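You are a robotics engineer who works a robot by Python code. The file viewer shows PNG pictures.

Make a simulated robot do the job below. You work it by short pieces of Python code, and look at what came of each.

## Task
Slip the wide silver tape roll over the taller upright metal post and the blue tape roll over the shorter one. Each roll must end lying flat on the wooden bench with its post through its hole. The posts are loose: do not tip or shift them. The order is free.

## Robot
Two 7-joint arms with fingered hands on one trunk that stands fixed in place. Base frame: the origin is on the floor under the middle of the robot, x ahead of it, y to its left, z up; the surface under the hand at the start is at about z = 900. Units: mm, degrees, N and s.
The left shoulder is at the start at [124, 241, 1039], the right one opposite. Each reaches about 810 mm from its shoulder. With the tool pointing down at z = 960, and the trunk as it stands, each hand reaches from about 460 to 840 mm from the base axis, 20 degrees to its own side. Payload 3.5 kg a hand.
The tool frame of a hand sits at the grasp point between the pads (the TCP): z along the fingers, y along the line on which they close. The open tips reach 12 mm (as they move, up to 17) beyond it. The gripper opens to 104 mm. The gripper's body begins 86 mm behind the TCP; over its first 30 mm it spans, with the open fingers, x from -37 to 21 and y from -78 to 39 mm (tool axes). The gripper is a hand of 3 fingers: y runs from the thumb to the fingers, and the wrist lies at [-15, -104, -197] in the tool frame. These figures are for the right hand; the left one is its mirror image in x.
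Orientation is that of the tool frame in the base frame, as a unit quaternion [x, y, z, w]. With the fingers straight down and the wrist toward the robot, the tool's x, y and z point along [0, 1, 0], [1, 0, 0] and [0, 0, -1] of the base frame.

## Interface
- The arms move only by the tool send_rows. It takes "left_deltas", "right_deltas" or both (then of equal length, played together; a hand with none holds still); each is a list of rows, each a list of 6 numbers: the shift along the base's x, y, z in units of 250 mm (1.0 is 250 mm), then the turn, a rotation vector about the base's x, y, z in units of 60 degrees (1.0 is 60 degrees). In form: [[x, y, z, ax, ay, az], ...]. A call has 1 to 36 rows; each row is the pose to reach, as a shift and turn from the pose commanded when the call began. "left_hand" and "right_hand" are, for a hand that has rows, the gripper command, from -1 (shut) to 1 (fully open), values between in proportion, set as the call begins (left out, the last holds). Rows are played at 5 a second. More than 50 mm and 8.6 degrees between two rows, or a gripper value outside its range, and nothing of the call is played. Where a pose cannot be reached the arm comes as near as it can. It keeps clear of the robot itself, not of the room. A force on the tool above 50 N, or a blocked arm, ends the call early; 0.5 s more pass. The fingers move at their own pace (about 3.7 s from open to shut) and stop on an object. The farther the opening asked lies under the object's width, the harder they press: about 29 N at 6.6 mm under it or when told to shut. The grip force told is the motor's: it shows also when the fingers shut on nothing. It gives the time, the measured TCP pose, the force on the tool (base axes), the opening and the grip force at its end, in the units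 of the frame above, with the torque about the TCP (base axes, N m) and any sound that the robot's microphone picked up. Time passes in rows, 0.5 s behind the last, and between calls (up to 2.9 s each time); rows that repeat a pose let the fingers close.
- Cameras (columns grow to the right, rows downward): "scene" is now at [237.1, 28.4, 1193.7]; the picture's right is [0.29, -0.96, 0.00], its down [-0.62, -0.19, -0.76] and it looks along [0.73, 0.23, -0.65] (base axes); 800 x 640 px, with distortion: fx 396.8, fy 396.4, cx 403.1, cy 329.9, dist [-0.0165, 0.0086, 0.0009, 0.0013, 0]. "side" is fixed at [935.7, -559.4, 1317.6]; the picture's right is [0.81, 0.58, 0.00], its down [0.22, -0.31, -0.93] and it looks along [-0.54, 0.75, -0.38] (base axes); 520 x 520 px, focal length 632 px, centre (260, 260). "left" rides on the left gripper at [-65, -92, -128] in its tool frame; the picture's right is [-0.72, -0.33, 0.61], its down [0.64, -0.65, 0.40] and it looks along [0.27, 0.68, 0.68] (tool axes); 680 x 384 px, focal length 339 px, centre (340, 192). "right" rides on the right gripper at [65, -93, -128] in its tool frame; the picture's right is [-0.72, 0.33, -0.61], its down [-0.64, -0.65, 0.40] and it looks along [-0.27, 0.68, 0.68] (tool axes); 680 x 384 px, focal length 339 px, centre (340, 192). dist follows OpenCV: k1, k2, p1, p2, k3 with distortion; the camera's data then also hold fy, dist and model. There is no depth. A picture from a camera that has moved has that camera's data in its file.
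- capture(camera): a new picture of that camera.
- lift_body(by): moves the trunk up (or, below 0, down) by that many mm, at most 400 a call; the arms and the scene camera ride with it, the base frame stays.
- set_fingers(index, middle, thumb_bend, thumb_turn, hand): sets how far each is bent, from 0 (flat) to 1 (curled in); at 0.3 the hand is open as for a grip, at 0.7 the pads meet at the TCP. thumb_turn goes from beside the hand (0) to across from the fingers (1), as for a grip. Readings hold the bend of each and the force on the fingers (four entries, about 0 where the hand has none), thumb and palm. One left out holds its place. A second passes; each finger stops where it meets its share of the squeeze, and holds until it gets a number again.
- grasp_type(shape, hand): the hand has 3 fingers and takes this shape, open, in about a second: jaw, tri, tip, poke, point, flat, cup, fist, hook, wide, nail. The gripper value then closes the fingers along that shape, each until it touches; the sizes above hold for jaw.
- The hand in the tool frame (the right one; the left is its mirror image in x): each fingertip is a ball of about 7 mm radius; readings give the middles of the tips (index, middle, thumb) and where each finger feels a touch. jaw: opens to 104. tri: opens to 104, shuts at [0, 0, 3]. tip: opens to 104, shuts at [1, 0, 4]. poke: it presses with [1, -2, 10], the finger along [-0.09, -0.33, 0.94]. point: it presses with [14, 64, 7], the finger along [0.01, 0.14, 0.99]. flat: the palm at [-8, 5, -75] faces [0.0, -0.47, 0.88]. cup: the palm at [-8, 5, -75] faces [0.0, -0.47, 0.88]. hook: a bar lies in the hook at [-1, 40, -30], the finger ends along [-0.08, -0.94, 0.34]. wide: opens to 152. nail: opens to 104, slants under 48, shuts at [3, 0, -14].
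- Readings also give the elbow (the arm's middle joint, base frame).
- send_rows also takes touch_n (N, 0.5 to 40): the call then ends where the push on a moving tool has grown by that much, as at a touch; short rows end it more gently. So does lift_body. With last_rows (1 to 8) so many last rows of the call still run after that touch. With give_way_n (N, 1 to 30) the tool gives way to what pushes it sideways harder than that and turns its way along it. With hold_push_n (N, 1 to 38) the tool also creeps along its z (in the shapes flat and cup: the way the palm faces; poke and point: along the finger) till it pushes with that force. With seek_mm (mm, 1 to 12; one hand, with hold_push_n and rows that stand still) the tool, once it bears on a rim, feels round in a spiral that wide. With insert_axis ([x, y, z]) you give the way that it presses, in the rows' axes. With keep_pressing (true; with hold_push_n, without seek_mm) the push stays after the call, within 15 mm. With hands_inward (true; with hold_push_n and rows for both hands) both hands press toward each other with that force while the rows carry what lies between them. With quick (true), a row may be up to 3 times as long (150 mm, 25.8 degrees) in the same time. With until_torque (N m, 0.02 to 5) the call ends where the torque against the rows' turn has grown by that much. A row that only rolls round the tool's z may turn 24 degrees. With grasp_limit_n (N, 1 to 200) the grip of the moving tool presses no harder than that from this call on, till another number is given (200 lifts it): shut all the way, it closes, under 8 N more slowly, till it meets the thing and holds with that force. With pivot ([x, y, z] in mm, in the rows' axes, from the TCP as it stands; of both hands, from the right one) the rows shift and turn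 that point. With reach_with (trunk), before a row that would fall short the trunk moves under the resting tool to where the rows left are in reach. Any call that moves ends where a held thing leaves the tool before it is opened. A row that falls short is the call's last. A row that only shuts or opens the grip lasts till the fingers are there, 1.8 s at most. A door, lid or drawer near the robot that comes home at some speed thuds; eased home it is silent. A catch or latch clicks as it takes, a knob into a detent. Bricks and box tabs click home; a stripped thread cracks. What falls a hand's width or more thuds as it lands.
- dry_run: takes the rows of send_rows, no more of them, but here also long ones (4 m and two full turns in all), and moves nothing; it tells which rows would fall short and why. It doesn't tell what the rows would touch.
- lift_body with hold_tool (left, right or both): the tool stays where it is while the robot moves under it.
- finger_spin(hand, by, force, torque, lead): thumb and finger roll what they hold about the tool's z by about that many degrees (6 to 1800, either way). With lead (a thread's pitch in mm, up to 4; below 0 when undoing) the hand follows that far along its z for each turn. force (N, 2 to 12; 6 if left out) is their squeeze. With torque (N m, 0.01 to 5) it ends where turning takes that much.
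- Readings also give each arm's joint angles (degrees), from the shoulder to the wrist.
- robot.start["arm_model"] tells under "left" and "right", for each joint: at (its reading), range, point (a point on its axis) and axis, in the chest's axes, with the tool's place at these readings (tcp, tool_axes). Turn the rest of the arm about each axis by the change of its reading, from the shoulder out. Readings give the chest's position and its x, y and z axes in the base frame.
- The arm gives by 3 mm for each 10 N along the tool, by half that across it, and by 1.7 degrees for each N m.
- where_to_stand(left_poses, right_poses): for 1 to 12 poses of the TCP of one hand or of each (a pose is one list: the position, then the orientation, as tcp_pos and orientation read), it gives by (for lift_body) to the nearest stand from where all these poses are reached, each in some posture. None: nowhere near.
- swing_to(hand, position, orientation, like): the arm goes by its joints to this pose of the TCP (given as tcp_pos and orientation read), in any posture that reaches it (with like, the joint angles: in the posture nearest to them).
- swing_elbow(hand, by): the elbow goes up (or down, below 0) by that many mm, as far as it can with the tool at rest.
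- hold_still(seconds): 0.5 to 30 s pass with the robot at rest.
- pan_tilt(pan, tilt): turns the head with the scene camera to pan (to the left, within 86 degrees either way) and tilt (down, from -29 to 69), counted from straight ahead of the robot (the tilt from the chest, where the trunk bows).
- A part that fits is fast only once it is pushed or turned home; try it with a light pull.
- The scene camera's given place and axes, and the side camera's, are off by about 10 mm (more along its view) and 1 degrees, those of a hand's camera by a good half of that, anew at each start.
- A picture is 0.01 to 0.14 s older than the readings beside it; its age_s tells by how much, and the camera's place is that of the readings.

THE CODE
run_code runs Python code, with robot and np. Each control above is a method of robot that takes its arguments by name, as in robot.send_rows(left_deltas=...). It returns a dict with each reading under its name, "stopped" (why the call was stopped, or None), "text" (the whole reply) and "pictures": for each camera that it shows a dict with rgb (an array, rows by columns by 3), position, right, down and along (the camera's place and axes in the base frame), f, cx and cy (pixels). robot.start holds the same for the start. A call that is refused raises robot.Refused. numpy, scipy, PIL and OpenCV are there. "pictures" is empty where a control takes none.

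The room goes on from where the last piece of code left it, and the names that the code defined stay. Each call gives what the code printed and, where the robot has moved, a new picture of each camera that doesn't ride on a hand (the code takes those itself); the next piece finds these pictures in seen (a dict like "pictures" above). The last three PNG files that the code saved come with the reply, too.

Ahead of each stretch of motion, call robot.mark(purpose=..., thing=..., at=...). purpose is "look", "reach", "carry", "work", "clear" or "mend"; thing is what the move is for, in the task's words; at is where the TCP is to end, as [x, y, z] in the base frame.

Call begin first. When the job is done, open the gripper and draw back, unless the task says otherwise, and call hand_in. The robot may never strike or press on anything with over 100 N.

Request:
begin()

```text
The code runs in /workdir/runs/start0.
time: 0.0
left_tcp_pos: [501.0, 268.1, 1211.4]
left_orientation: [0.707, 0.707, 0.0, 0.0]
left_ft_force: [-0.3, -0.2, 0.3]
left_wrist_torque: [0.0, 0.01, -0.01]
left_finger_gap: 103.7
left_gripper_force: 0.1
left_shape: jaw
left_bend: [0.3, 0.3, 0.3, 0.97]
left_finger forces: [0.0, 0.1, 0.2, 0.0, 0.0, 0.0]
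left_fingertips: [[-6.1, 58.2, 3.3], [11.1, 58.8, 3.8], [-0.3, -59.6, 1.7]]
left_joint angles: [144.6, 44.1, -65.3, 86.6, 88.9, -115.2, 42.4]
left_elbow: [301.5, 432.1, 1193.7]
right_tcp_pos: [573.1, -136.3, 1242.2]
right_orientation: [0.707, 0.707, 0.0, -0.001]
right_ft_force: [-0.9, 0.8, -0.7]
right_wrist_torque: [-0.02, 0.01, -0.03]
right_finger_gap: 103.3
right_gripper_force: 0.0
right_shape: jaw
right_bend: [0.3, 0.3, 0.3, 0.97]
right_finger forces: [0.1, 0.0, 0.0, 0.0, 0.1, 0.1]
right_fingertips: [[5.7, 58.3, 2.8], [-11.0, 58.6, 3.3], [0.2, -58.8, 2.8]]
right_joint angles: [145.5, 15.8, -66.8, 57.4, -101.9, 110.6, -140.3]
right_elbow: [346.2, -294.4, 1236.1]
trunk travel left (down, up): [-139.0, 615.0]
chest position: [105.3, -0.3, 1044.8]
chest axes: [[0.9567, 0.0, -0.2912], [0.0, 1.0, 0.0], [0.2912, 0.0, 0.9567]]
head pan, tilt: [17.2, 40.2]
at 0 s; pictures: scene, side
```

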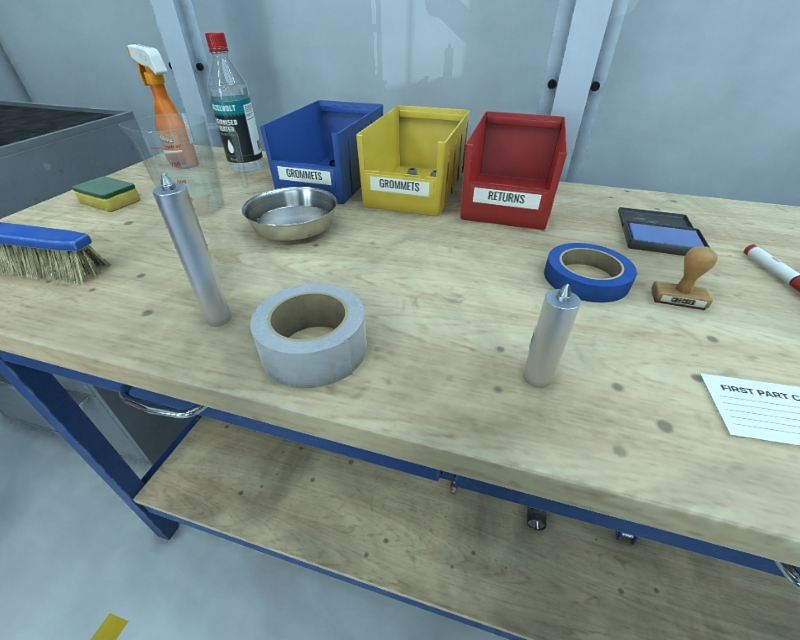

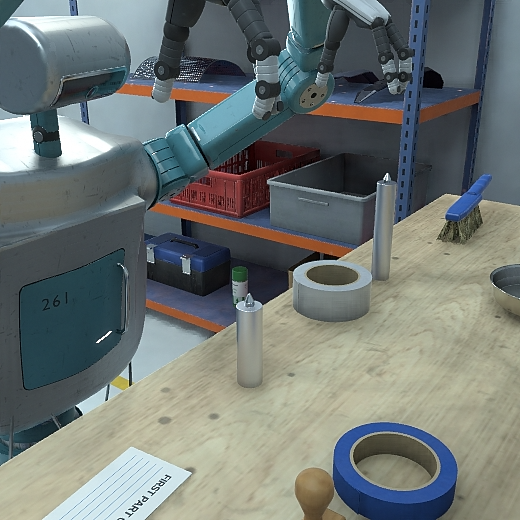

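```python
from PIL import Image
import cv2, pickle
print(robot.start.keys())
P0={}
for c in ['scene','side','left','right']:
    r=robot.capture(camera=c)
    p=r['pictures'][c]; P0[c]=p
    print(c,{k:v for k,v in p.items() if k!='rgb'})
    Image.fromarray(p['rgb']).save(f'{c}0.png')
print(robot.start['arm_model'])
```

```text
dict_keys(['stopped', 'text', 'time', 'left_tcp_pos', 'left_orientation', 'left_ft_force', 'left_wrist_torque', 'left_finger_gap', 'left_gripper_force', 'left_shape', 'left_bend', 'left_finger forces', 'left_fingertips', 'left_joint angles', 'left_elbow', 'right_tcp_pos', 'right_orientation', 'right_ft_force', 'right_wrist_torque', 'right_finger_gap', 'right_gripper_force', 'right_shape', 'right_bend', 'right_finger forces', 'right_fingertips', 'right_joint angles', 'right_elbow', 'trunk travel left (down, up)', 'chest position', 'chest axes', 'head pan, tilt', 'pictures', 'arm_model'])
scene {'position': array([ 237.1,   28.4, 1193.7]), 'right': array([ 0.2949, -0.9555,  0.    ]), 'down': array([-0.6167, -0.1903, -0.7638]), 'along': array([ 0.7299,  0.2252, -0.6454]), 'f': 396.8, 'cx': 403.1, 'cy': 329.9, 'fy': 396.4, 'dist': array([-0.0165,  0.0086,  0.0009,  0.0013,  0.    ]), 'model': 'radial', 'age_s': 0.105}
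side {'position': array([ 935.7, -559.4, 1317.6]), 'right': array([0.8125, 0.5829, 0.    ]), 'down': array([ 0.2192, -0.3055, -0.9266]), 'along': array([-0.5402,  0.7529, -0.376 ]), 'f': 632.3, 'cx': 260.0, 'cy': 260.0, 'age_s': 0.121}
left {'position': array([ 408.3,  202.8, 1341.7]), 'right': array([-0.3265, -0.7194, -0.6131]), 'down': array([-0.6528,  0.6406, -0.4043]), 'along': array([ 0.6836,  0.2683, -0.6787]), 'f': 338.7, 'cx': 340.0, 'cy': 192.0, 'age_s': 0.134}
right {'position': array([ 480.5,  -70.9, 1371.7]), 'right': array([ 0.3264, -0.7199,  0.6126]), 'down': array([-0.6533, -0.6401, -0.4043]), 'along': array([ 0.6832, -0.2682, -0.6793]), 'f': 338.7, 'cx': 340.0, 'cy': 192.0, 'age_s': 0.131}
{'left': {'at': [144.57, 44.08, -65.29, 86.62, 88.93, -115.17, 42.43], 'range': [[-66.0, 170.0], [-23.0, 147.0], [-147.0, 147.0], [2.0, 144.0], [-164.0, 164.0], [-115.0, 115.0], [-172.0, 172.0]], 'point': [[20.0, 173.5, 0.0], [20.0, 240.5, 0.0], [57.7, 303.5, 53.0], [146.3, 431.6, 198.3], [162.7, 398.3, 284.2], [172.2, 282.7, 433.9], [216.6, 282.7, 401.5]], 'axis': [[0.0, -1.0, 0.0], [-0.8149, 0.0, 0.5797], [-0.4164, -0.6957, -0.5854], [0.9088, -0.3003, -0.2896], [-0.0501, 0.6105, -0.7904], [-0.3971, -0.7384, -0.5451], [-0.8081, -0.0003, 0.589]], 'slides': [False, False, False, False, False, False, False], 'tcp': [329.5, 267.6, 275.5], 'tool_axes': [[-0.0005, 1.0, -0.0002], [0.9567, 0.0006, 0.2909], [0.2909, -0.0001, -0.9567]]}, 'right': {'at': [145.51, 15.77, -66.76, 57.37, -101.94, 110.61, -140.27], 'range': [[-66.0, 170.0], [-23.0, 147.0], [-147.0, 147.0], [2.0, 144.0], [-164.0, 164.0], [-115.0, 115.0], [-172.0, 172.0]], 'point': [[20.0, -173.5, 0.0], [20.0, -240.5, 0.0], [69.3, -265.1, 71.8], [179.1, -297.1, 251.5], [207.5, -264.1, 334.4], [233.9, -150.9, 483.8], [278.3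, -150.8, 451.4]], 'axis': [[0.0, -1.0, 0.0], [0.8242, 0.0, -0.5663], [0.545, -0.2719, 0.7931], [-0.818, -0.3798, 0.432], [0.1391, 0.5981, 0.7892], [-0.3768, 0.769, -0.5164], [0.8082, 0.0006, -0.5889]], 'slides': [False, False, False, False, False, False, False], 'tcp': [391.2, -135.6, 325.5], 'tool_axes': [[-0.0005, 1.0, 0.0003], [0.9567, 0.0004, 0.2911], [0.2911, 0.0004, -0.9567]]}}
at 0 s; pictures: side0.png, left0.png, right0.png
```

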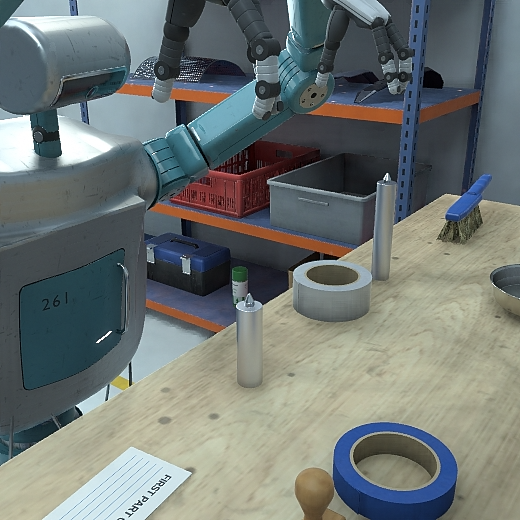

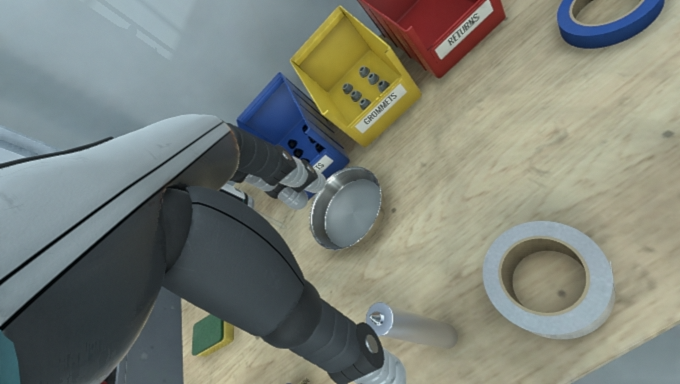

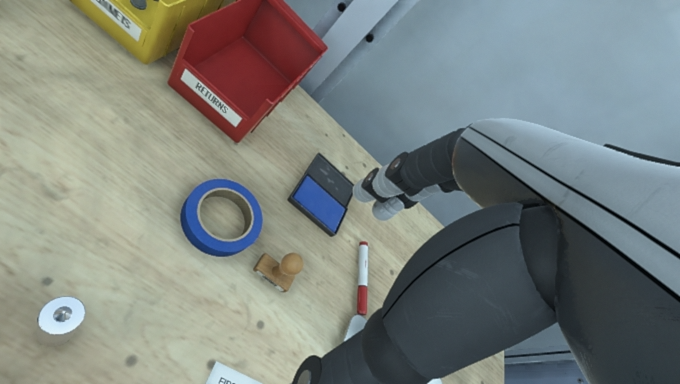

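```python
def zoom(p,box,s,name,grid=10):
    rgb=p['rgb'] if isinstance(p,dict) else p
    x0,y0,x1,y1=box
    im=cv2.resize(rgb[y0:y1,x0:x1],None,fx=s,fy=s,interpolation=cv2.INTER_CUBIC).copy()
    for x in range((x0//grid+1)*grid,x1,grid):
        X=int((x-x0+0.5)*s); cv2.line(im,(X,0),(X,8),(255,0,0),1)
        if x%(2*grid)==0: cv2.putText(im,str(x),(X-12,20),0,0.4,(255,0,0),1)
    for y in range((y0//grid+1)*grid,y1,grid):
        Y=int((y-y0+0.5)*s); cv2.line(im,(0,Y),(8,Y),(255,0,0),1)
        if y%(2*grid)==0: cv2.putText(im,str(y),(10,Y+4),0,0.4,(255,0,0),1)
    Image.fromarray(im).save(name); return im
def proj(p,X):
    X=np.atleast_2d(X)-p['position']
    z=X@p['along']; x=X@p['right']/z; y=X@p['down']/z
    if 'dist' in p:
        k1,k2,p1,p2,k3=p['dist']; r2=x*x+y*y; g=1+k1*r2+k2*r2*r2+k3*r2**3
        x,y=x*g+2*p1*x*y+p2*(r2+2*x*x), y*g+p1*(r2+2*y*y)+2*p2*x*y
    return np.c_[p['cx']+p['f']*x,p['cy']+p.get('fy',p['f'])*y]
def ray(p,u,v):
    if 'dist' in p:
        K=np.array([[p['f'],0,p['cx']],[0,p['fy'],p['cy']],[0,0,1]])
        x,y=cv2.undistortPoints(np.array([[[u,v]]],float),K,np.array(p['dist']))[0,0]
    else: x,y=(u-p['cx'])/p['f'],(v-p['cy'])/p['f']
    d=p['along']+x*p['right']+y*p['down']; return d/np.linalg.norm(d)
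def onz(p,u,v,z):
    d=ray(p,u,v); return p['position']+d*(z-p['position'][2])/d[2]
zoom(P0['scene'],(130,150,400,400),4,'a.png')
zoom(P0['scene'],(500,220,730,400),5,'b.png')
zoom(P0['side'],(220,160,480,520),3,'c.png');
```

```text
at 0 s; pictures: a.png, b.png, c.png
```

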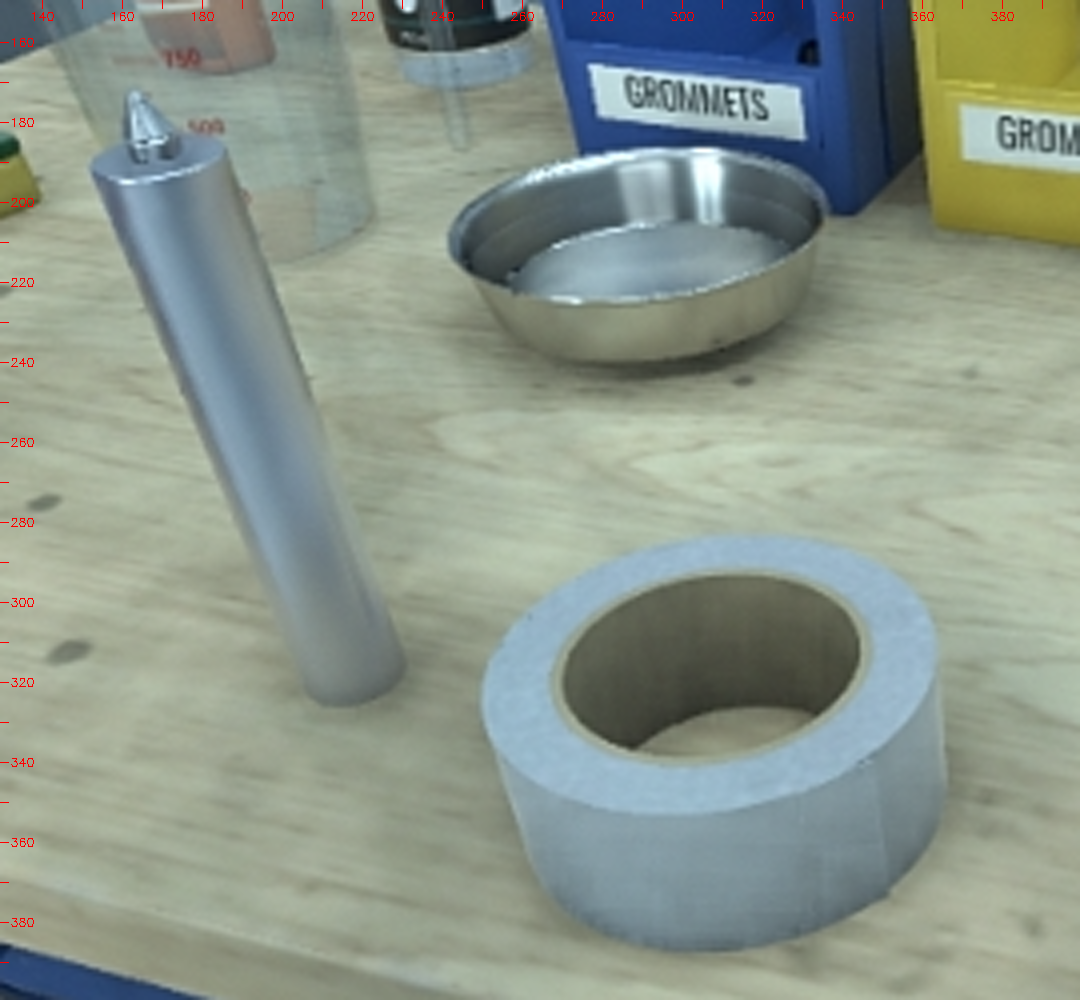

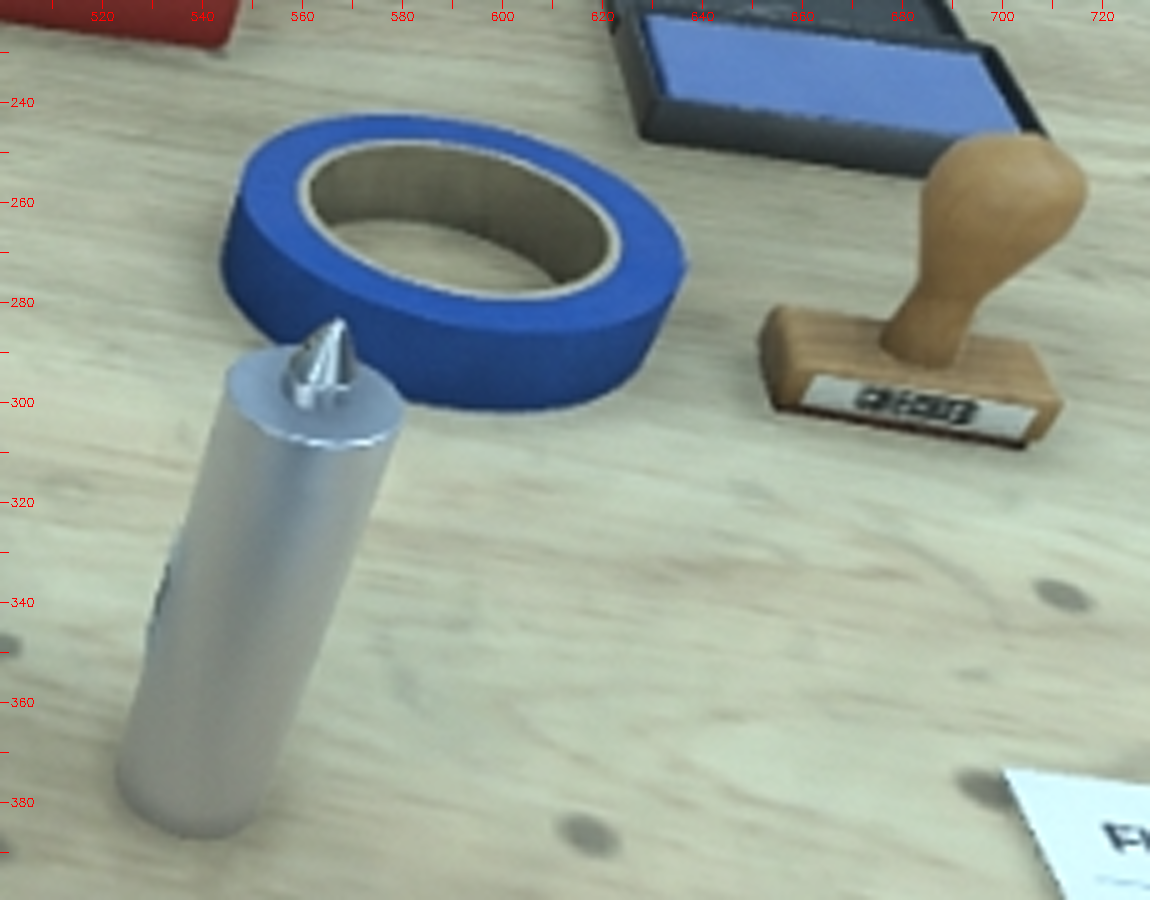

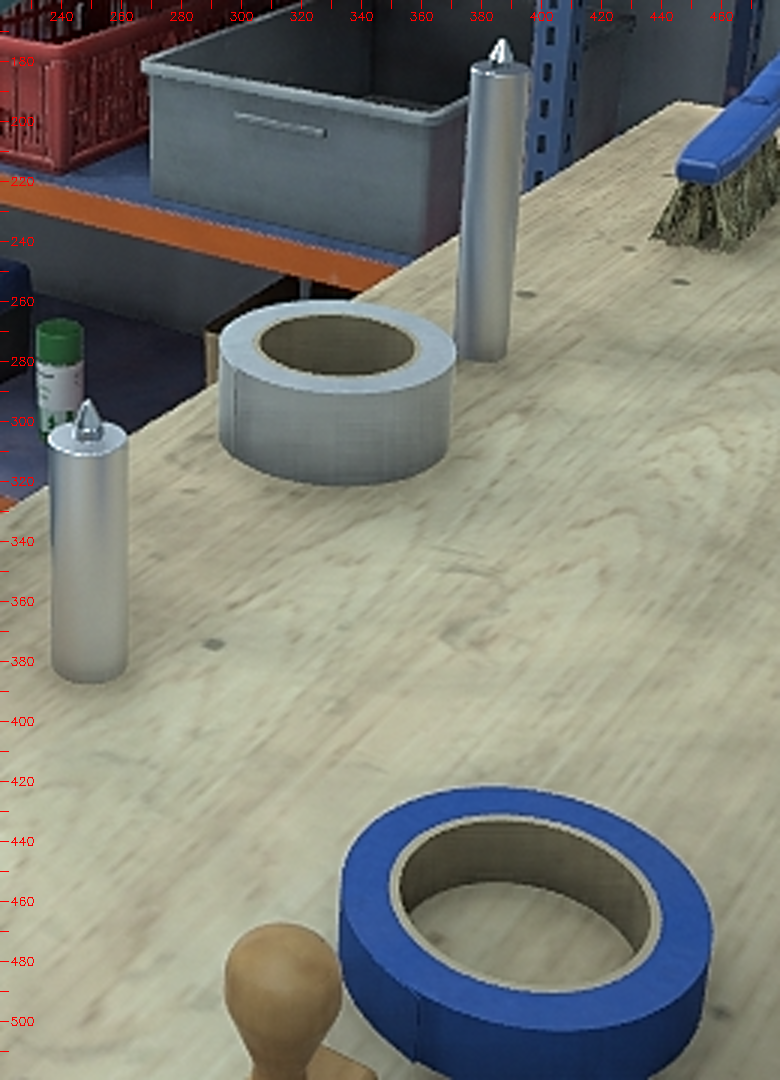

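```python
zoom(P0['left'],(350,200,640,384),4,'a.png')
zoom(P0['left'],(520,0,680,150),5,'b.png')
zoom(P0['right'],(20,160,320,384),4,'c.png');
```

```text
at 0 s; pictures: a.png, b.png, c.png
```

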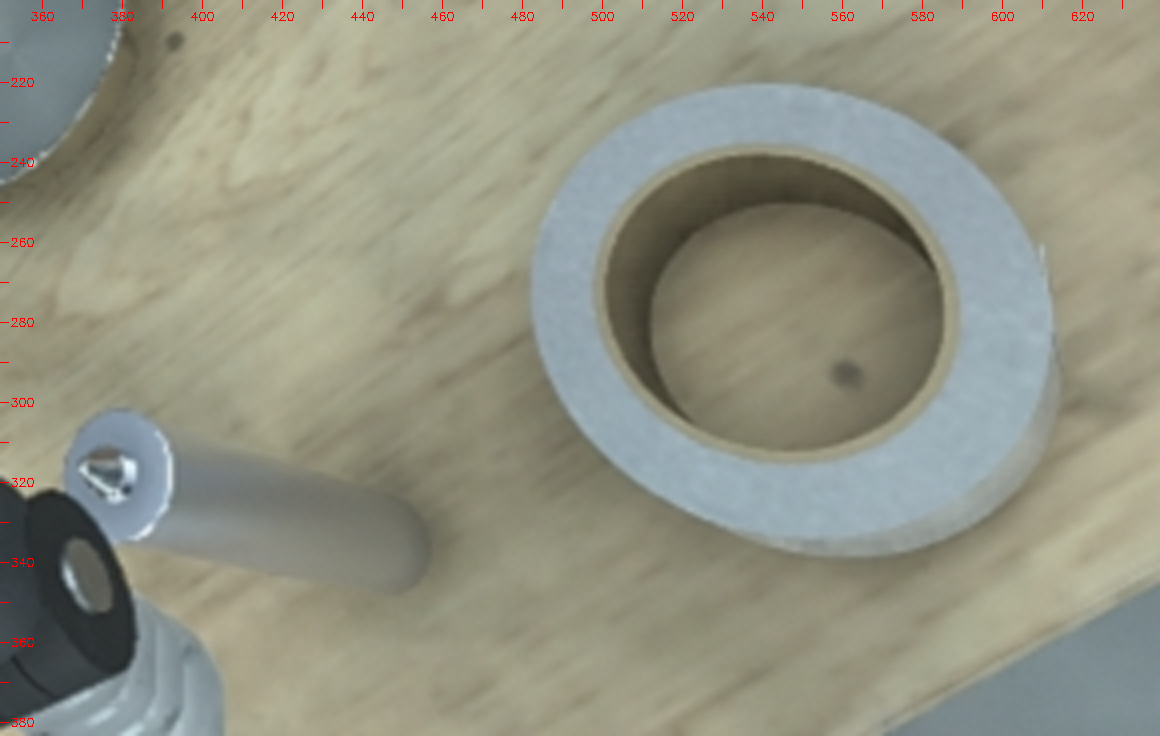

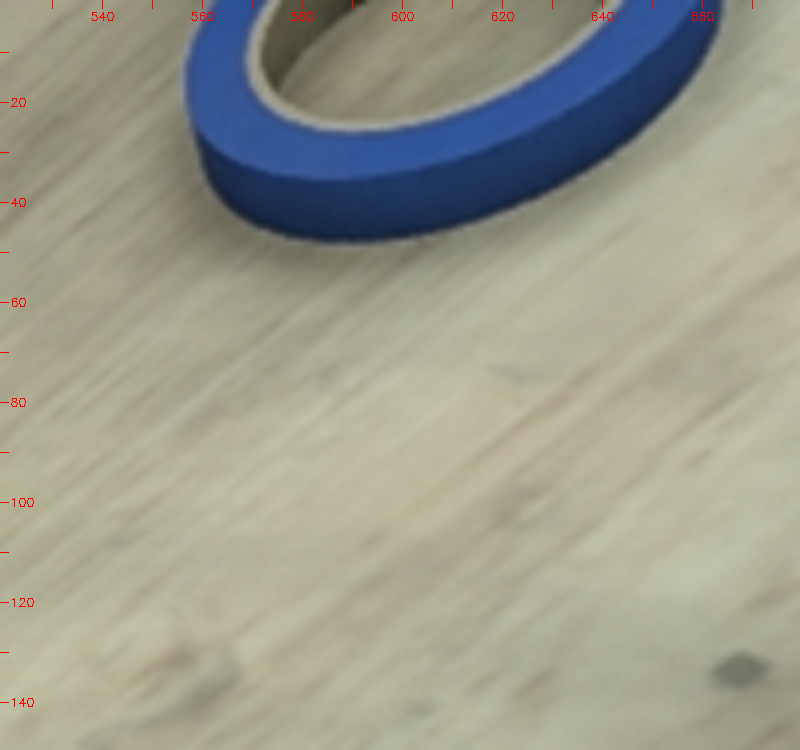

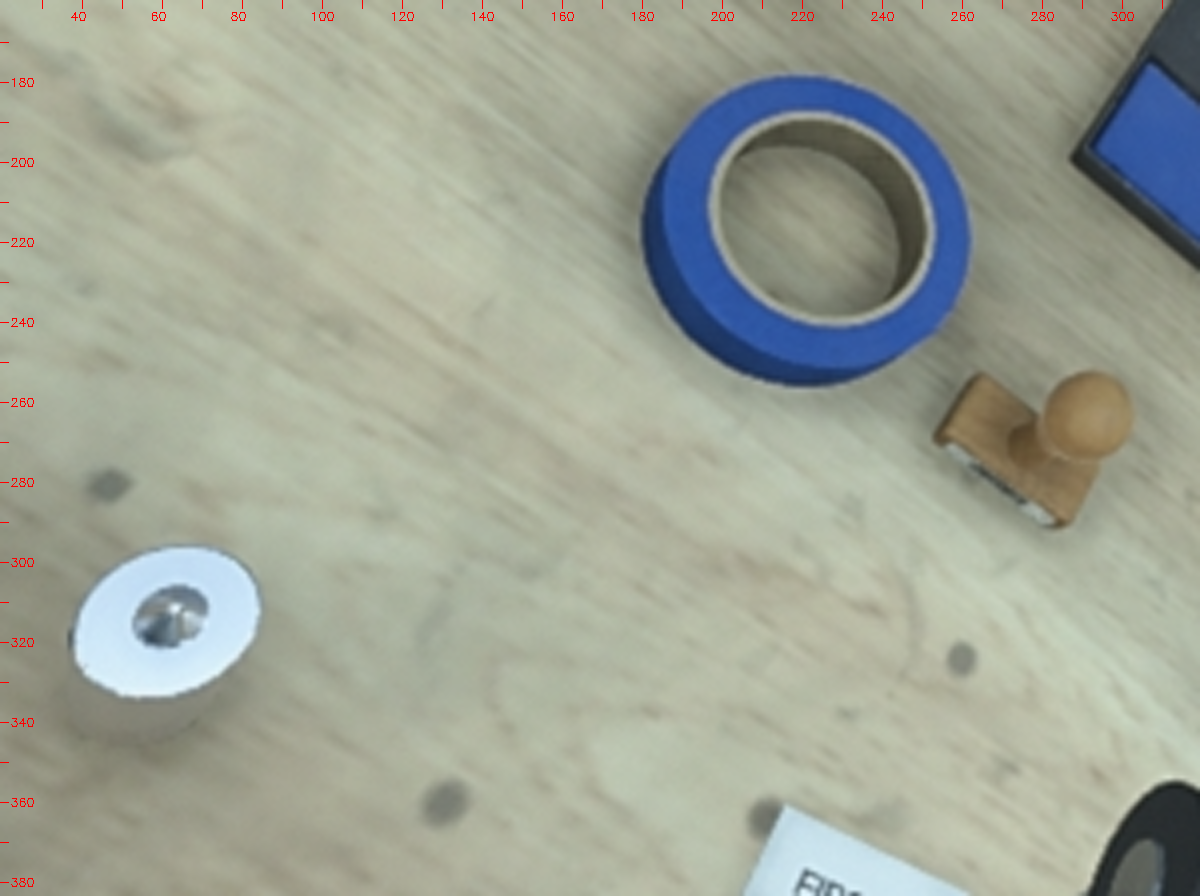

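```python
from scipy.optimize import least_squares
from scipy.spatial.transform import Rotation as Ro
OB=[]; PT=[]; PIC=dict(P0); CAMOF={k:k for k in P0}
def add(pic,org,s,circ={},pts={}):
    for k,l in circ.items():
        OB.append((pic,k,np.array(l,float)/s+org))
    for k,v in pts.items(): PT.append((pic,k,np.array(v,float)/s+org))
add('scene',(130,150),4,{'Tt':[(92,172),(228,148),(160,179),(120,184),(200,167),(200,133)],'Tb':[(305,692),(340,707),(385,693),(406,660)],
 'Sot':[(482,700),(760,534),(938,650),(660,814),(540,780),(850,770),(560,592),(880,567)],'Sit':[(562,682),(740,574),(861,648),(680,758),(620,606),(810,720)],
 'Sob':[(700,950),(560,903),(850,915),(930,845)],'Sib':[(760,706),(660,730),(810,713)]},{'Ttip':(135,91),'K4':(743,380),'K5':(68,651),'K6':(44,502)})
add('scene',(500,220),5,{'Pt':[(226,380),(404,410),(330,446),(270,432),(380,440),(270,348)],'Pb':[(117,775),(195,838),(145,820),(250,822)],
 'Bot':[(240,190),(385,114),(686,262),(520,331),(330,288),(640,308),(600,170)],'Bit':[(310,190),(410,145),(611,245),(510,293)],
 'Bob':[(221,262),(510,411),(620,380),(250,320)],'Bib':[(400,220),(500,245),(555,280)]},{'Ptip':(340,319),'K1':(588,835),'K2':(1062,595),'Kc':(1003,768)})
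add('side',(220,160),3,{'Tt':[(471,67),(529,69),(500,75)],'Tb':[(480,362),(507,354)],'Pt':[(48,437),(128,438),(88,456)],'Pb':[(52,668),(88,684),(127,668)],
 'Sot':[(219,345),(338,299),(456,348),(338,393)],'Sit':[(259,345),(338,315),(416,346),(338,375)],'Sob':[(335,485),(220,435),(448,440)],
 'Bot':[(341,890),(500,786),(712,925),(560,1031)],'Bit':[(399,888),(510,821),(652,918),(545,984)],'Bib':[(505,881),(600,908)]},{'Ttip':(502,39),'Ptip':(88,399),'K3':(213,644),'K5':(526,294),'K6':(681,282)})
add('left',(350,200),4,{'Tt':[(120,408),(174,470),(125,541),(65,475)],'Tb':[(431,545),(400,594),(410,503)],
 'Sot':[(531,285),(775,83),(1054,330),(830,538),(600,450),(960,150),(600,145)],'Sit':[(605,290),(760,155),(944,315),(795,451)],'Sib':[(651,325),(790,203),(700,232)],'Sob':[(870,558),(1000,505),(1059,400)]},{'Ttip':(80,470),'K4':(175,42)})
add('left',(520,0),5,{'Bot':[(186,80),(330,180),(520,137),(660,45)],'Bit':[(262,60),(350,120),(500,88)],'Bob':[(350,243),(550,190),(700,65),(230,215)]},{'K3':(740,669)})
add('right',(20,160),4,{'Pt':[(73,640),(185,545),(260,608),(148,698)],'Bot':[(662,205),(800,75),(970,238),(835,369)],'Bit':[(719,207),(810,119),(925,228),(835,317)],'Bob':[(642,225),(805,387),(700,345)],'Bib':[(795,145),(899,245),(860,172)]},
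 {'Ptip':(176,611),'K3':(108,485),'K1':(445,803),'K2':(961,659),'Kc':(785,805)})
def corr(p,e):
    R=np.c_[p['right'],p['down'],p['along']]
    R2=R@Ro.from_rotvec(np.radians(e[3:])).as_matrix()
    q=dict(p); q['position']=p['position']+R@e[:3]; q['right'],q['down'],q['along']=R2.T; return q
G0=dict(z0=900,Tx=470,Ty=300,Tr=15,Th=160,Ttp=15,Px=520,Py=-20,Pr=15,Ph=100,Ptp=15,Sx=470,Sy=180,Sro=57,Sri=38,Sh=48,Bx=720,By=-70,Bro=55,Bri=38,Bh=24)
for k in ['K1','K2','K3','K4','K5','K6','Kc']:
    pic,_,uv=[o for o in PT if o[1]==k][0]; X=onz(PIC[pic],*uv,900); G0[k+'x'],G0[k+'y']=X[:2]
def circ(G,k):
    o=k[0]
    if o in 'TP': r=G[o+'r']
    else: r=G[o+'r'+k[1]]
    return G[o+'x'],G[o+'y'],G['z0']+(G[o+'h'] if k[-1]=='t' else 0),r
th=np.linspace(0,2*np.pi,181)
def cpts(c): return np.c_[c[0]+c[3]*np.cos(th),c[1]+c[3]*np.sin(th),np.full_like(th,c[2])]
def sdist(poly,uv):
    a=poly[:-1]; d=poly[1:]-a; out=[]
    for q in uv:
        t=np.clip(((q-a)*d).sum(1)/(d*d).sum(1),0,1); e=q-a-t[:,None]*d; n=np.hypot(*e.T); i=n.argmin()
        out.append(n[i]*np.sign(d[i,0]*e[i,1]-d[i,1]*e[i,0]))
    return out
CAMS=['scene','side','left','right']
SIG={'scene':[6,6,10,.6,.6,.6],'side':[6,6,10,.6,.6,.6],'left':[3.5,3.5,5,.35,.35,.35],'right':[3.5,3.5,5,.35,.35,.35]}
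EXTRA=[]
def fit(G0,E0=None):
    keys=list(G0)
    def un(x): return dict(zip(keys,x)),{c:x[len(keys)+6*i:len(keys)+6*i+6] for i,c in enumerate(CAMS)}
    def res(x):
        G,E=un(x); C={k:corr(p,E[CAMOF[k]]) for k,p in PIC.items()}; r=[]
        for pic,k,uv in OB: r+=list(np.array(sdist(proj(C[pic],cpts(circ(G,k))),uv))/0.6)
        for pic,k,uv in PT:
            X=[G[k+'x'],G[k+'y'],G['z0']] if k[0]=='K' else [G[k[0]+'x'],G[k[0]+'y'],G['z0']+G[k[0]+'h']+G[k[0]+'tp']]
            r+=list((proj(C[pic],X)[0]-uv)/0.6)
        for pic,X,uv,s in EXTRA: r+=list((proj(C[pic],X)[0]-uv)/s)
        for c in CAMS: r+=list(E[c]/SIG[c])
        r.append((G['z0']-900)/15)
        return np.array(r)
    x0=np.r_[[G0[k] for k in keys],np.zeros(24) if E0 is None else np.concatenate([E0[c] for c in CAMS])]
    s=least_squares(res,x0,loss='soft_l1',f_scale=2)
    G,E=un(s.x); sd=np.sqrt(np.diag(np.linalg.inv(s.jac.T@s.jac)))
    print('rms',np.sqrt(np.mean(s.fun**2)),np.abs(s.fun).max())
    print({k:(round(G[k],1),round(d,1)) for k,d in zip(keys,sd) if k[0]!='K'})
    for c in CAMS: print(c,E[c].round(2))
    return G,E
np.set_printoptions(suppress=True,legacy='1.25')
G,E=fit(G0)
```

```text
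rms 0.6288556149415785 2.217069022693567
{'z0': (897.6, 4.6), 'Tx': (526.6, 3.7), 'Ty': (335.4, 4.0), 'Tr': (15.0, 0.2), 'Th': (160.4, 1.5), 'Ttp': (15.6, 0.5), 'Px': (539.7, 3.3), 'Py': (-41.4, 2.9), 'Pr': (15.0, 0.2), 'Ph': (99.5, 1.1), 'Ptp': (16.1, 0.6), 'Sx': (512.3, 3.5), 'Sy': (199.1, 3.2), 'Sro': (58.0, 0.6), 'Sri': (38.1, 0.4), 'Sh': (47.9, 0.6), 'Bx': (751.9, 4.2), 'By': (-99.4, 3.2), 'Bro': (56.6, 0.6), 'Bri': (38.4, 0.4), 'Bh': (24.2, 0.4)}
scene [ 12.04   1.21 -13.91  -0.34   0.61   0.3 ]
side [-3.06  2.72  3.    0.26 -0.35  0.05]
left [ 0.45  1.51 -8.64 -0.26  0.65  0.51]
right [-1.94 -7.76  6.15  0.2   0.   -0.16]
at 0 s; pictures: none, as the robot has not moved
```

```python
C={k:corr(p,E[k]) for k,p in P0.items()}
def tri(obs):
    A=np.zeros((3,3));b=np.zeros(3)
    for p,uv in obs:
        d=ray(p,*uv);M=np.eye(3)-np.outer(d,d);A+=M;b+=M@p['position']
    return np.linalg.solve(A,b)
print('stamp knob',tri([(C['scene'],(701,261)),(C['right'],(292,263.5)),(C['side'],(314.5,487))]).round())
print('stamp base top corners',[onz(C['right'],*uv,G['z0']+18).round() for uv in [(265,253.5),(254,269),(286.5,291),(296,275)]])
print('pad',[onz(C['right'],*uv,G['z0']+10).round() for uv in [(289,198),(333,236),(355,185),(319,152)]])
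print('bowl',[onz(C['scene'],*uv,G['z0']+35).round() for uv in [(242,211),(337,202),(290,225)]])
print('edge',[onz(C['scene'],*uv,G['z0']).round() for uv in [(0,330),(300,411),(790,536)]])
AM=robot.start['arm_model']
CH=[np.array(robot.start['chest position']),np.array(robot.start['chest axes']).T]
def fk(h,q,ch=None):
    ch=ch or CH; m=AM[h]; R=np.eye(3); t=np.zeros(3); pts=[]
    for i in range(7):
        p=np.array(m['point'][i]);a=np.array(m['axis'][i]);a=a/np.linalg.norm(a)
        pts.append(R@p+t)
        Ri=Ro.from_rotvec(a*np.radians(q[i]-m['at'][i])).as_matrix()
        t=R@(p-Ri@p)+t; R=R@Ri
    X=R@np.array(m['tcp'])+t; T=R@np.array(m['tool_axes']).T
    return ch[1]@X+ch[0], ch[1]@T, np.array(pts)@ch[1].T+ch[0]
for h in ['left','right']:
    X,T,pts=fk(h,AM[h]['at']); print(X.round(1),T.round(2).tolist(),pts.round().tolist())
R0=np.array([[0,1,0],[1,0,0],[0,0,-1.]])
def ori(h,tilt,yaw):
    s=1 if h=='right' else -1
    return Ro.from_euler('z',yaw,degrees=True).as_matrix()@Ro.from_euler('x',s*tilt,degrees=True).as_matrix()@R0
def ik(h,X,T,q0,ch=None,w=0.002):
    rg=np.array(AM[h]['range']); q0=np.clip(q0,rg[:,0]+.01,rg[:,1]-.01)
    def f(q):
        x,t,_=fk(h,q,ch); return np.r_[x-X,200*Ro.from_matrix(t@T.T).as_rotvec(),w*(q-q0)]
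    s=least_squares(f,q0,bounds=(rg[:,0],rg[:,1]),max_nfev=60); return s.x,np.linalg.norm(s.fun[:6])
CUR={h:(np.array(robot.start[h+'_tcp_pos']),Ro.from_quat(robot.start[h+'_orientation']).as_matrix()) for h in ['left','right']}
def row(h,X,T):
    x0,t0=CUR[h]; return list(np.r_[(np.array(X)-x0)/250,np.degrees(Ro.from_matrix(T@t0.T).as_rotvec())/60])
for yaw in [30,45,60,75,90]:
    T=ori('left',55,yaw)
    W=[[512,199,1080],[512,199,928],[512,199,1125],[527,335,1125],[527,335,928]]
    r=robot.dry_run(left_deltas=[row('left',w,T) for w in W]); print(yaw,r['text'])
    print(robot.where_to_stand(left_poses=[list(w)+list(Ro.from_matrix(T).as_quat()) for w in W])['text'])
```

```text
stamp knob [ 731. -212.  958.]
stamp base top corners [array([ 742., -181.,  916.]), array([ 712., -179.,  916.]), array([ 715., -239.,  916.]), array([ 745., -241.,  916.])]
pad [array([ 860., -167.,  908.]), array([ 858., -274.,  908.]), array([1002., -271.,  908.]), array([1002., -167.,  908.])]
bowl [array([741., 436., 933.]), array([818., 303., 933.]), array([718., 336., 933.])]
edge [array([434., 573., 898.]), array([429., 174., 898.]), array([ 429., -226.,  898.])]
[ 500.8  267.3 1212.4] [[-0.0, 1.0, -0.0], [1.0, 0.0, -0.0], [-0.0, -0.0, -1.0]] [[124.0, 173.0, 1039.0], [124.0, 240.0, 1039.0], [176.0, 303.0, 1079.0], [303.0, 431.0, 1192.0], [344.0, 398.0, 1269.0], [396.0, 282.0, 1410.0], [429.0, 282.0, 1366.0]]
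[ 574.3 -135.9 1242.3] [[-0.0, 1.0, -0.0], [1.0, 0.0, 0.0], [0.0, -0.0, -1.0]] [[124.0, -174.0, 1039.0], [124.0, -241.0, 1039.0], [193.0, -265.0, 1093.0], [350.0, -297.0, 1233.0], [401.0, -264.0, 1304.0], [470.0, -151.0, 1440.0], [503.0, -151.0, 1396.0]]
30 left hand would fall short: row 2, 3 (row 2: joint 4 at its end (1 is at the shoulder); short by 94.0 mm and 0.0 degrees; another posture of the arm reaches the last pose; with reach_with the robot looks for a place from which the rows are in reach)
left fingertips at the last pose, as now bent (base frame): [[579.0, 358.0, 932.0], [576.0, 367.0, 918.0], [476.0, 304.0, 928.0]]
by: 100.0
45 left hand would fall short: row 2, 3 (row 2: joint 4 at its end (1 is at the shoulder); short by 143.0 mm and 0.0 degrees; another posture of the arm reaches the last pose; with reach_with the robot looks for a place from which the rows are in reach)
left fingertips at the last pose, as now bent (base frame): [[571.0, 371.0, 932.0], [566.0, 378.0, 918.0], [486.0, 292.0, 928.0]]
by: 100.0
60 left hand would fall short: row 2, 3, 5 (row 2: joint 4 at its end (1 is at the shoulder); short by 141.0 mm and 0.0 degrees; the last pose is in reach with the trunk moved by 50.0 mm; with reach_with the robot looks for a place from which the rows are in reach)
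left fingertips at the last pose, as now bent (base frame): [[560.0, 382.0, 932.0], [553.0, 387.0, 918.0], [498.0, 283.0, 928.0]]
by: 100.0
75 left hand would fall short: row 1, 2, 3, 5 (row 1: joint 6, 7 at its end (1 is at the shoulder); short by 4.0 mm and 3.0 degrees; the last pose is in reach with the trunk moved by 50.0 mm; with reach_with the robot looks for a place from which the rows are in reach)
left fingertips at the last pose, as now bent (base frame): [[547.0, 389.0, 932.0], [539.0, 392.0, 918.0], [513.0, 277.0, 928.0]]
by: 100.0
90 left hand would fall short: row 1, 2, 3, 4, 5 (row 1: joint 6, 7 at its end (1 is at the shoulder); short by 20.0 mm and 14.0 degrees; the last pose is in reach with the trunk moved by 50.0 mm; with reach_with the robot looks for a place from which the rows are in reach)
left fingertips at the last pose, as now bent (base frame): [[532.0, 393.0, 932.0], [523.0, 394.0, 918.0], [528.0, 276.0, 928.0]]
by: 100.0
at 0 s; pictures: scene, side
```

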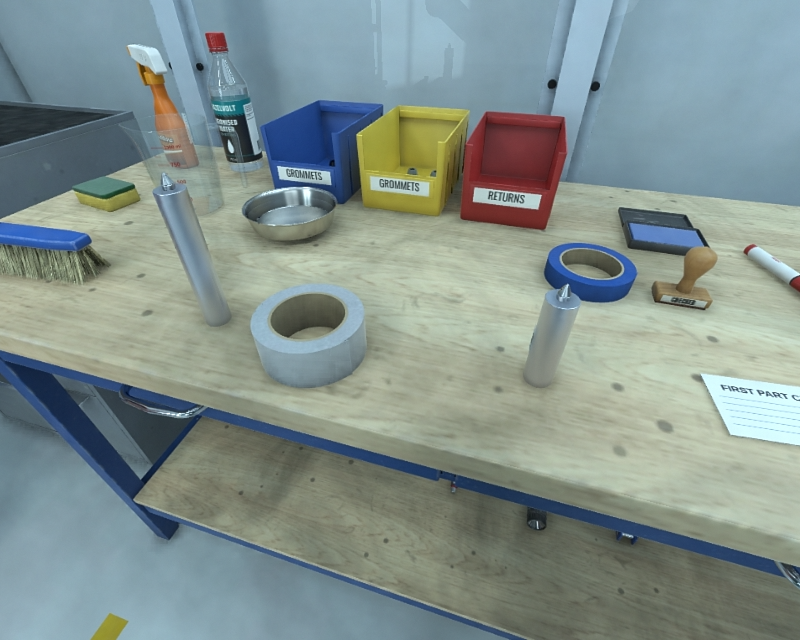

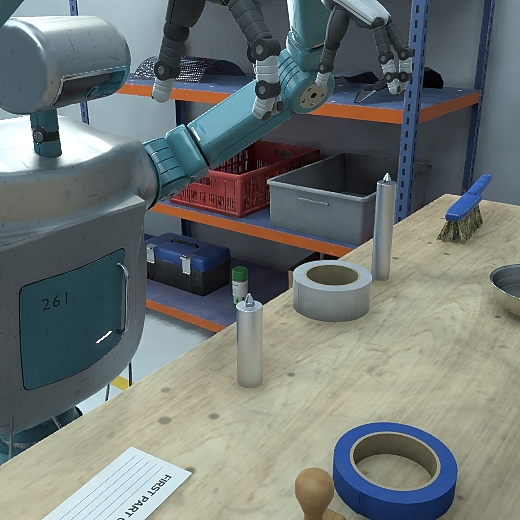

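```python
from scipy.spatial.transform import Slerp
def chest(dz,pitch=16.93,dx=0):
    return [np.array([105.3+dx,-0.3,1044.8+dz]),Ro.from_euler('y',pitch,degrees=True).as_matrix()]
def follow(h,q,poses,ch,n=6,verbose=True):
    q=np.array(q,float); X0,T0,_=fk(h,q,ch); out=[]
    for X,T in poses:
        sl=Slerp([0,1],Ro.from_matrix([T0,T])); em=0
        for s in np.linspace(0,1,n+1)[1:]:
            q,e=ik(h,X0+(np.array(X)-X0)*s,sl(s).as_matrix(),q,ch,w=0.05); em=max(em,e)
        X0,T0=np.array(X,float),T
        pts=fk(h,q,ch)[2]
        if verbose: print('   ',X,'err',round(em,1),'q',q.round().astype(int).tolist(),'elb',pts[3].round().tolist(),'wr',pts[5].round().tolist())
    return q
def raised(h,dz,pitch):
    q=np.array(AM[h]['at'])
    for s in np.linspace(0,1,8)[1:]:
        q,e=ik(h,*CUR[h],q,chest(dz*s,16.93+(pitch-16.93)*s),w=0.05)
    return q
for dz,pitch in [(150,10),(280,0)]:
    ch=chest(dz,pitch); ql=raised('left',dz,pitch); qr=raised('right',dz,pitch)
    print('dz',dz,ql.round(),qr.round())
    for yaw in [50,70]:
        T=ori('left',55,yaw); print(' left yaw',yaw)
        follow('left',ql,[([512,199,928],T),([512,199,1125],T),([527,335,1125],T),([527,335,928],T)],ch)
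    for yaw in [0,-30,-60]:
        T=ori('right',45,yaw); print(' right yaw',yaw)
        follow('right',qr,[([752,-99,918],T),([540,-41,1055],T),([540,-41,918],T)],ch)
```

```text
dz 150 [123.  61. -71. 118.  87. -99.  55.] [ 121.   31.  -70.   95. -102.  103. -120.]
 left yaw 50
    [512, 199, 928] err 15.4 q [62, 63, -93, 141, -13, -81, 162] elb [254.0, 495.0, 1090.0] wr [314.0, 228.0, 1029.0]
    [512, 199, 1125] err 39.0 q [96, 62, -69, 144, 47, -92, 144] elb [290.0, 495.0, 1191.0] wr [351.0, 229.0, 1253.0]
    [527, 335, 1125] err 31.3 q [90, 97, -72, 143, 44, -56, 131] elb [115.0, 543.0, 1202.0] wr [329.0, 364.0, 1226.0]
    [527, 335, 928] err 0.0 q [70, 87, -99, 132, -15, -48, 170] elb [160.0, 540.0, 1166.0] wr [329.0, 364.0, 1029.0]
 left yaw 70
    [512, 199, 928] err 24.2 q [65, 46, -96, 138, -8, -112, 172] elb [312.0, 437.0, 1058.0] wr [316.0, 159.0, 1029.0]
    [512, 199, 1125] err 21.1 q [41, -17, -19, 144, -52, -115, 64] elb [293.0, 141.0, 960.0] wr [335.0, 145.0, 1236.0]
    [527, 335, 1125] err 25.9 q [48, -8, 20, 144, -20, -114, 47] elb [333.0, 209.0, 973.0] wr [347.0, 300.0, 1237.0]
    [527, 335, 928] err 18.7 q [6, -20, 25, 137, -3, -61, 52] elb [129.0, 149.0, 902.0] wr [331.0, 295.0, 1029.0]
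 right yaw 0
    [752, -99, 918] err 0.1 q [72, 24, -61, 54, -94, 37, -153] elb [384.0, -341.0, 1071.0] wr [647.0, -249.0, 1047.0]
    [540, -41, 1055] err 0.1 q [70, 44, -57, 126, -129, 63, -89] elb [334.0, -434.0, 1088.0] wr [436.0, -191.0, 1184.0]
    [540, -41, 918] err 0.0 q [53, 44, -63, 119, -147, 46, -91] elb [294.0, -432.0, 1028.0] wr [436.0, -191.0, 1047.0]
 right yaw -30
    [752, -99, 918] err 0.0 q [72, 28, -73, 78, -154, 45, -70] elb [375.0, -359.0, 1069.0] wr [587.0, -177.0, 1047.0]
    [540, -41, 1055] err 0.0 q [77, 33, -68, 135, -154, 95, -51] elb [374.0, -385.0, 1096.0] wr [375.0, -119.0, 1184.0]
    [540, -41, 918] err 3.5 q [122, 7, -147, 126, -164, 68, 22] elb [413.0, -263.0, 1284.0] wr [375.0, -115.0, 1050.0]
 right yaw -60
    [752, -99, 918] err 0.0 q [80, 18, -87, 76, -164, 74, -33] elb [404.0, -305.0, 1092.0] wr [570.0, -84.0, 1047.0]
    [540, -41, 1055] err 0.1 q [105, 16, -96, 126, -136, 115, -4] elb [422.0, -297.0, 1213.0] wr [358.0, -26.0, 1184.0]
    [540, -41, 918] err 0.0 q [92, 13, -112, 118, -154, 108, 5] elb [420.0, -283.0, 1137.0] wr [358.0, -26.0, 1047.0]
dz 280 [102.  71. -84. 132.  72. -83.  63.] [ 100.   39.  -80.  112. -112.   91. -109.]
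 left yaw 50
    [512, 199, 928] err 0.1 q [33, 53, -90, 117, -32, -70, 172] elb [234.0, 466.0, 1154.0] wr [314.0, 228.0, 1029.0]
    [512, 199, 1125] err 21.0 q [51, 64, -78, 144, -1, -81, 153] elb [253.0, 498.0, 1230.0] wr [333.0, 230.0, 1216.0]
    [527, 335, 1125] err 18.5 q [51, 93, -77, 139, 1, -48, 158] elb [137.0, 543.0, 1323.0] wr [329.0, 364.0, 1226.0]
    [527, 335, 928] err 0.2 q [1, 66, -48, 110, -36, -40, 172] elb [147.0, 508.0, 1185.0] wr [329.0, 364.0, 1029.0]
 left yaw 70
    [512, 199, 928] err 0.1 q [28, 41, -84, 115, -29, -93, 172] elb [243.0, 417.0, 1109.0] wr [316.0, 159.0, 1029.0]
    [512, 199, 1125] err 4.3 q [29, 38, -56, 144, -19, -115, 138] elb [264.0, 406.0, 1112.0] wr [320.0, 156.0, 1224.0]
    [527, 335, 1125] err 12.2 q [18, 75, -40, 144, 2, -84, 155] elb [175.0, 527.0, 1241.0] wr [331.0, 295.0, 1226.0]
    [527, 335, 928] err 0.0 q [6, 58, -53, 114, -30, -67, 169] elb [160.0, 483.0, 1147.0] wr [331.0, 295.0, 1029.0]
 right yaw 0
    [752, -99, 918] err 19.8 q [53, 14, -56, 36, -90, 27, -172] elb [372.0, -291.0, 1157.0] wr [629.0, -234.0, 1060.0]
    [540, -41, 1055] err 0.1 q [31, 37, -47, 119, -145, 54, -104] elb [271.0, -408.0, 1118.0] wr [436.0, -191.0, 1184.0]
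    [540, -41, 918] err 0.0 q [21, 33, -53, 99, -151, 32, -111] elb [239.0, -386.0, 1084.0] wr [436.0, -191.0, 1047.0]
 right yaw -30
    [752, -99, 918] err 4.2 q [48, 16, -62, 53, -164, 26, -79] elb [353.0, -301.0, 1134.0] wr [590.0, -180.0, 1049.0]
    [540, -41, 1055] err 16.6 q [113, 7, -147, 127, -164, 68, 22] elb [412.0, -264.0, 1421.0] wr [375.0, -116.0, 1186.0]
    [540, -41, 918] err 29.7 q [90, 2, -147, 107, -164, 70, 18] elb [427.0, -236.0, 1300.0] wr [380.0, -85.0, 1069.0]
 right yaw -60
    [752, -99, 918] err 0.1 q [66, 7, -109, 52, -164, 56, -14] elb [398.0, -249.0, 1194.0] wr [570.0, -84.0, 1047.0]
    [540, -41, 1055] err 0.0 q [76, 15, -106, 118, -159, 111, -1] elb [413.0, -293.0, 1245.0] wr [358.0, -26.0, 1184.0]
    [540, -41, 918] err 0.0 q [69, 7, -125, 99, -164, 96, 13] elb [402.0, -254.0, 1202.0] wr [358.0, -26.0, 1047.0]
at 0 s; pictures: none, as the robot has not moved
```

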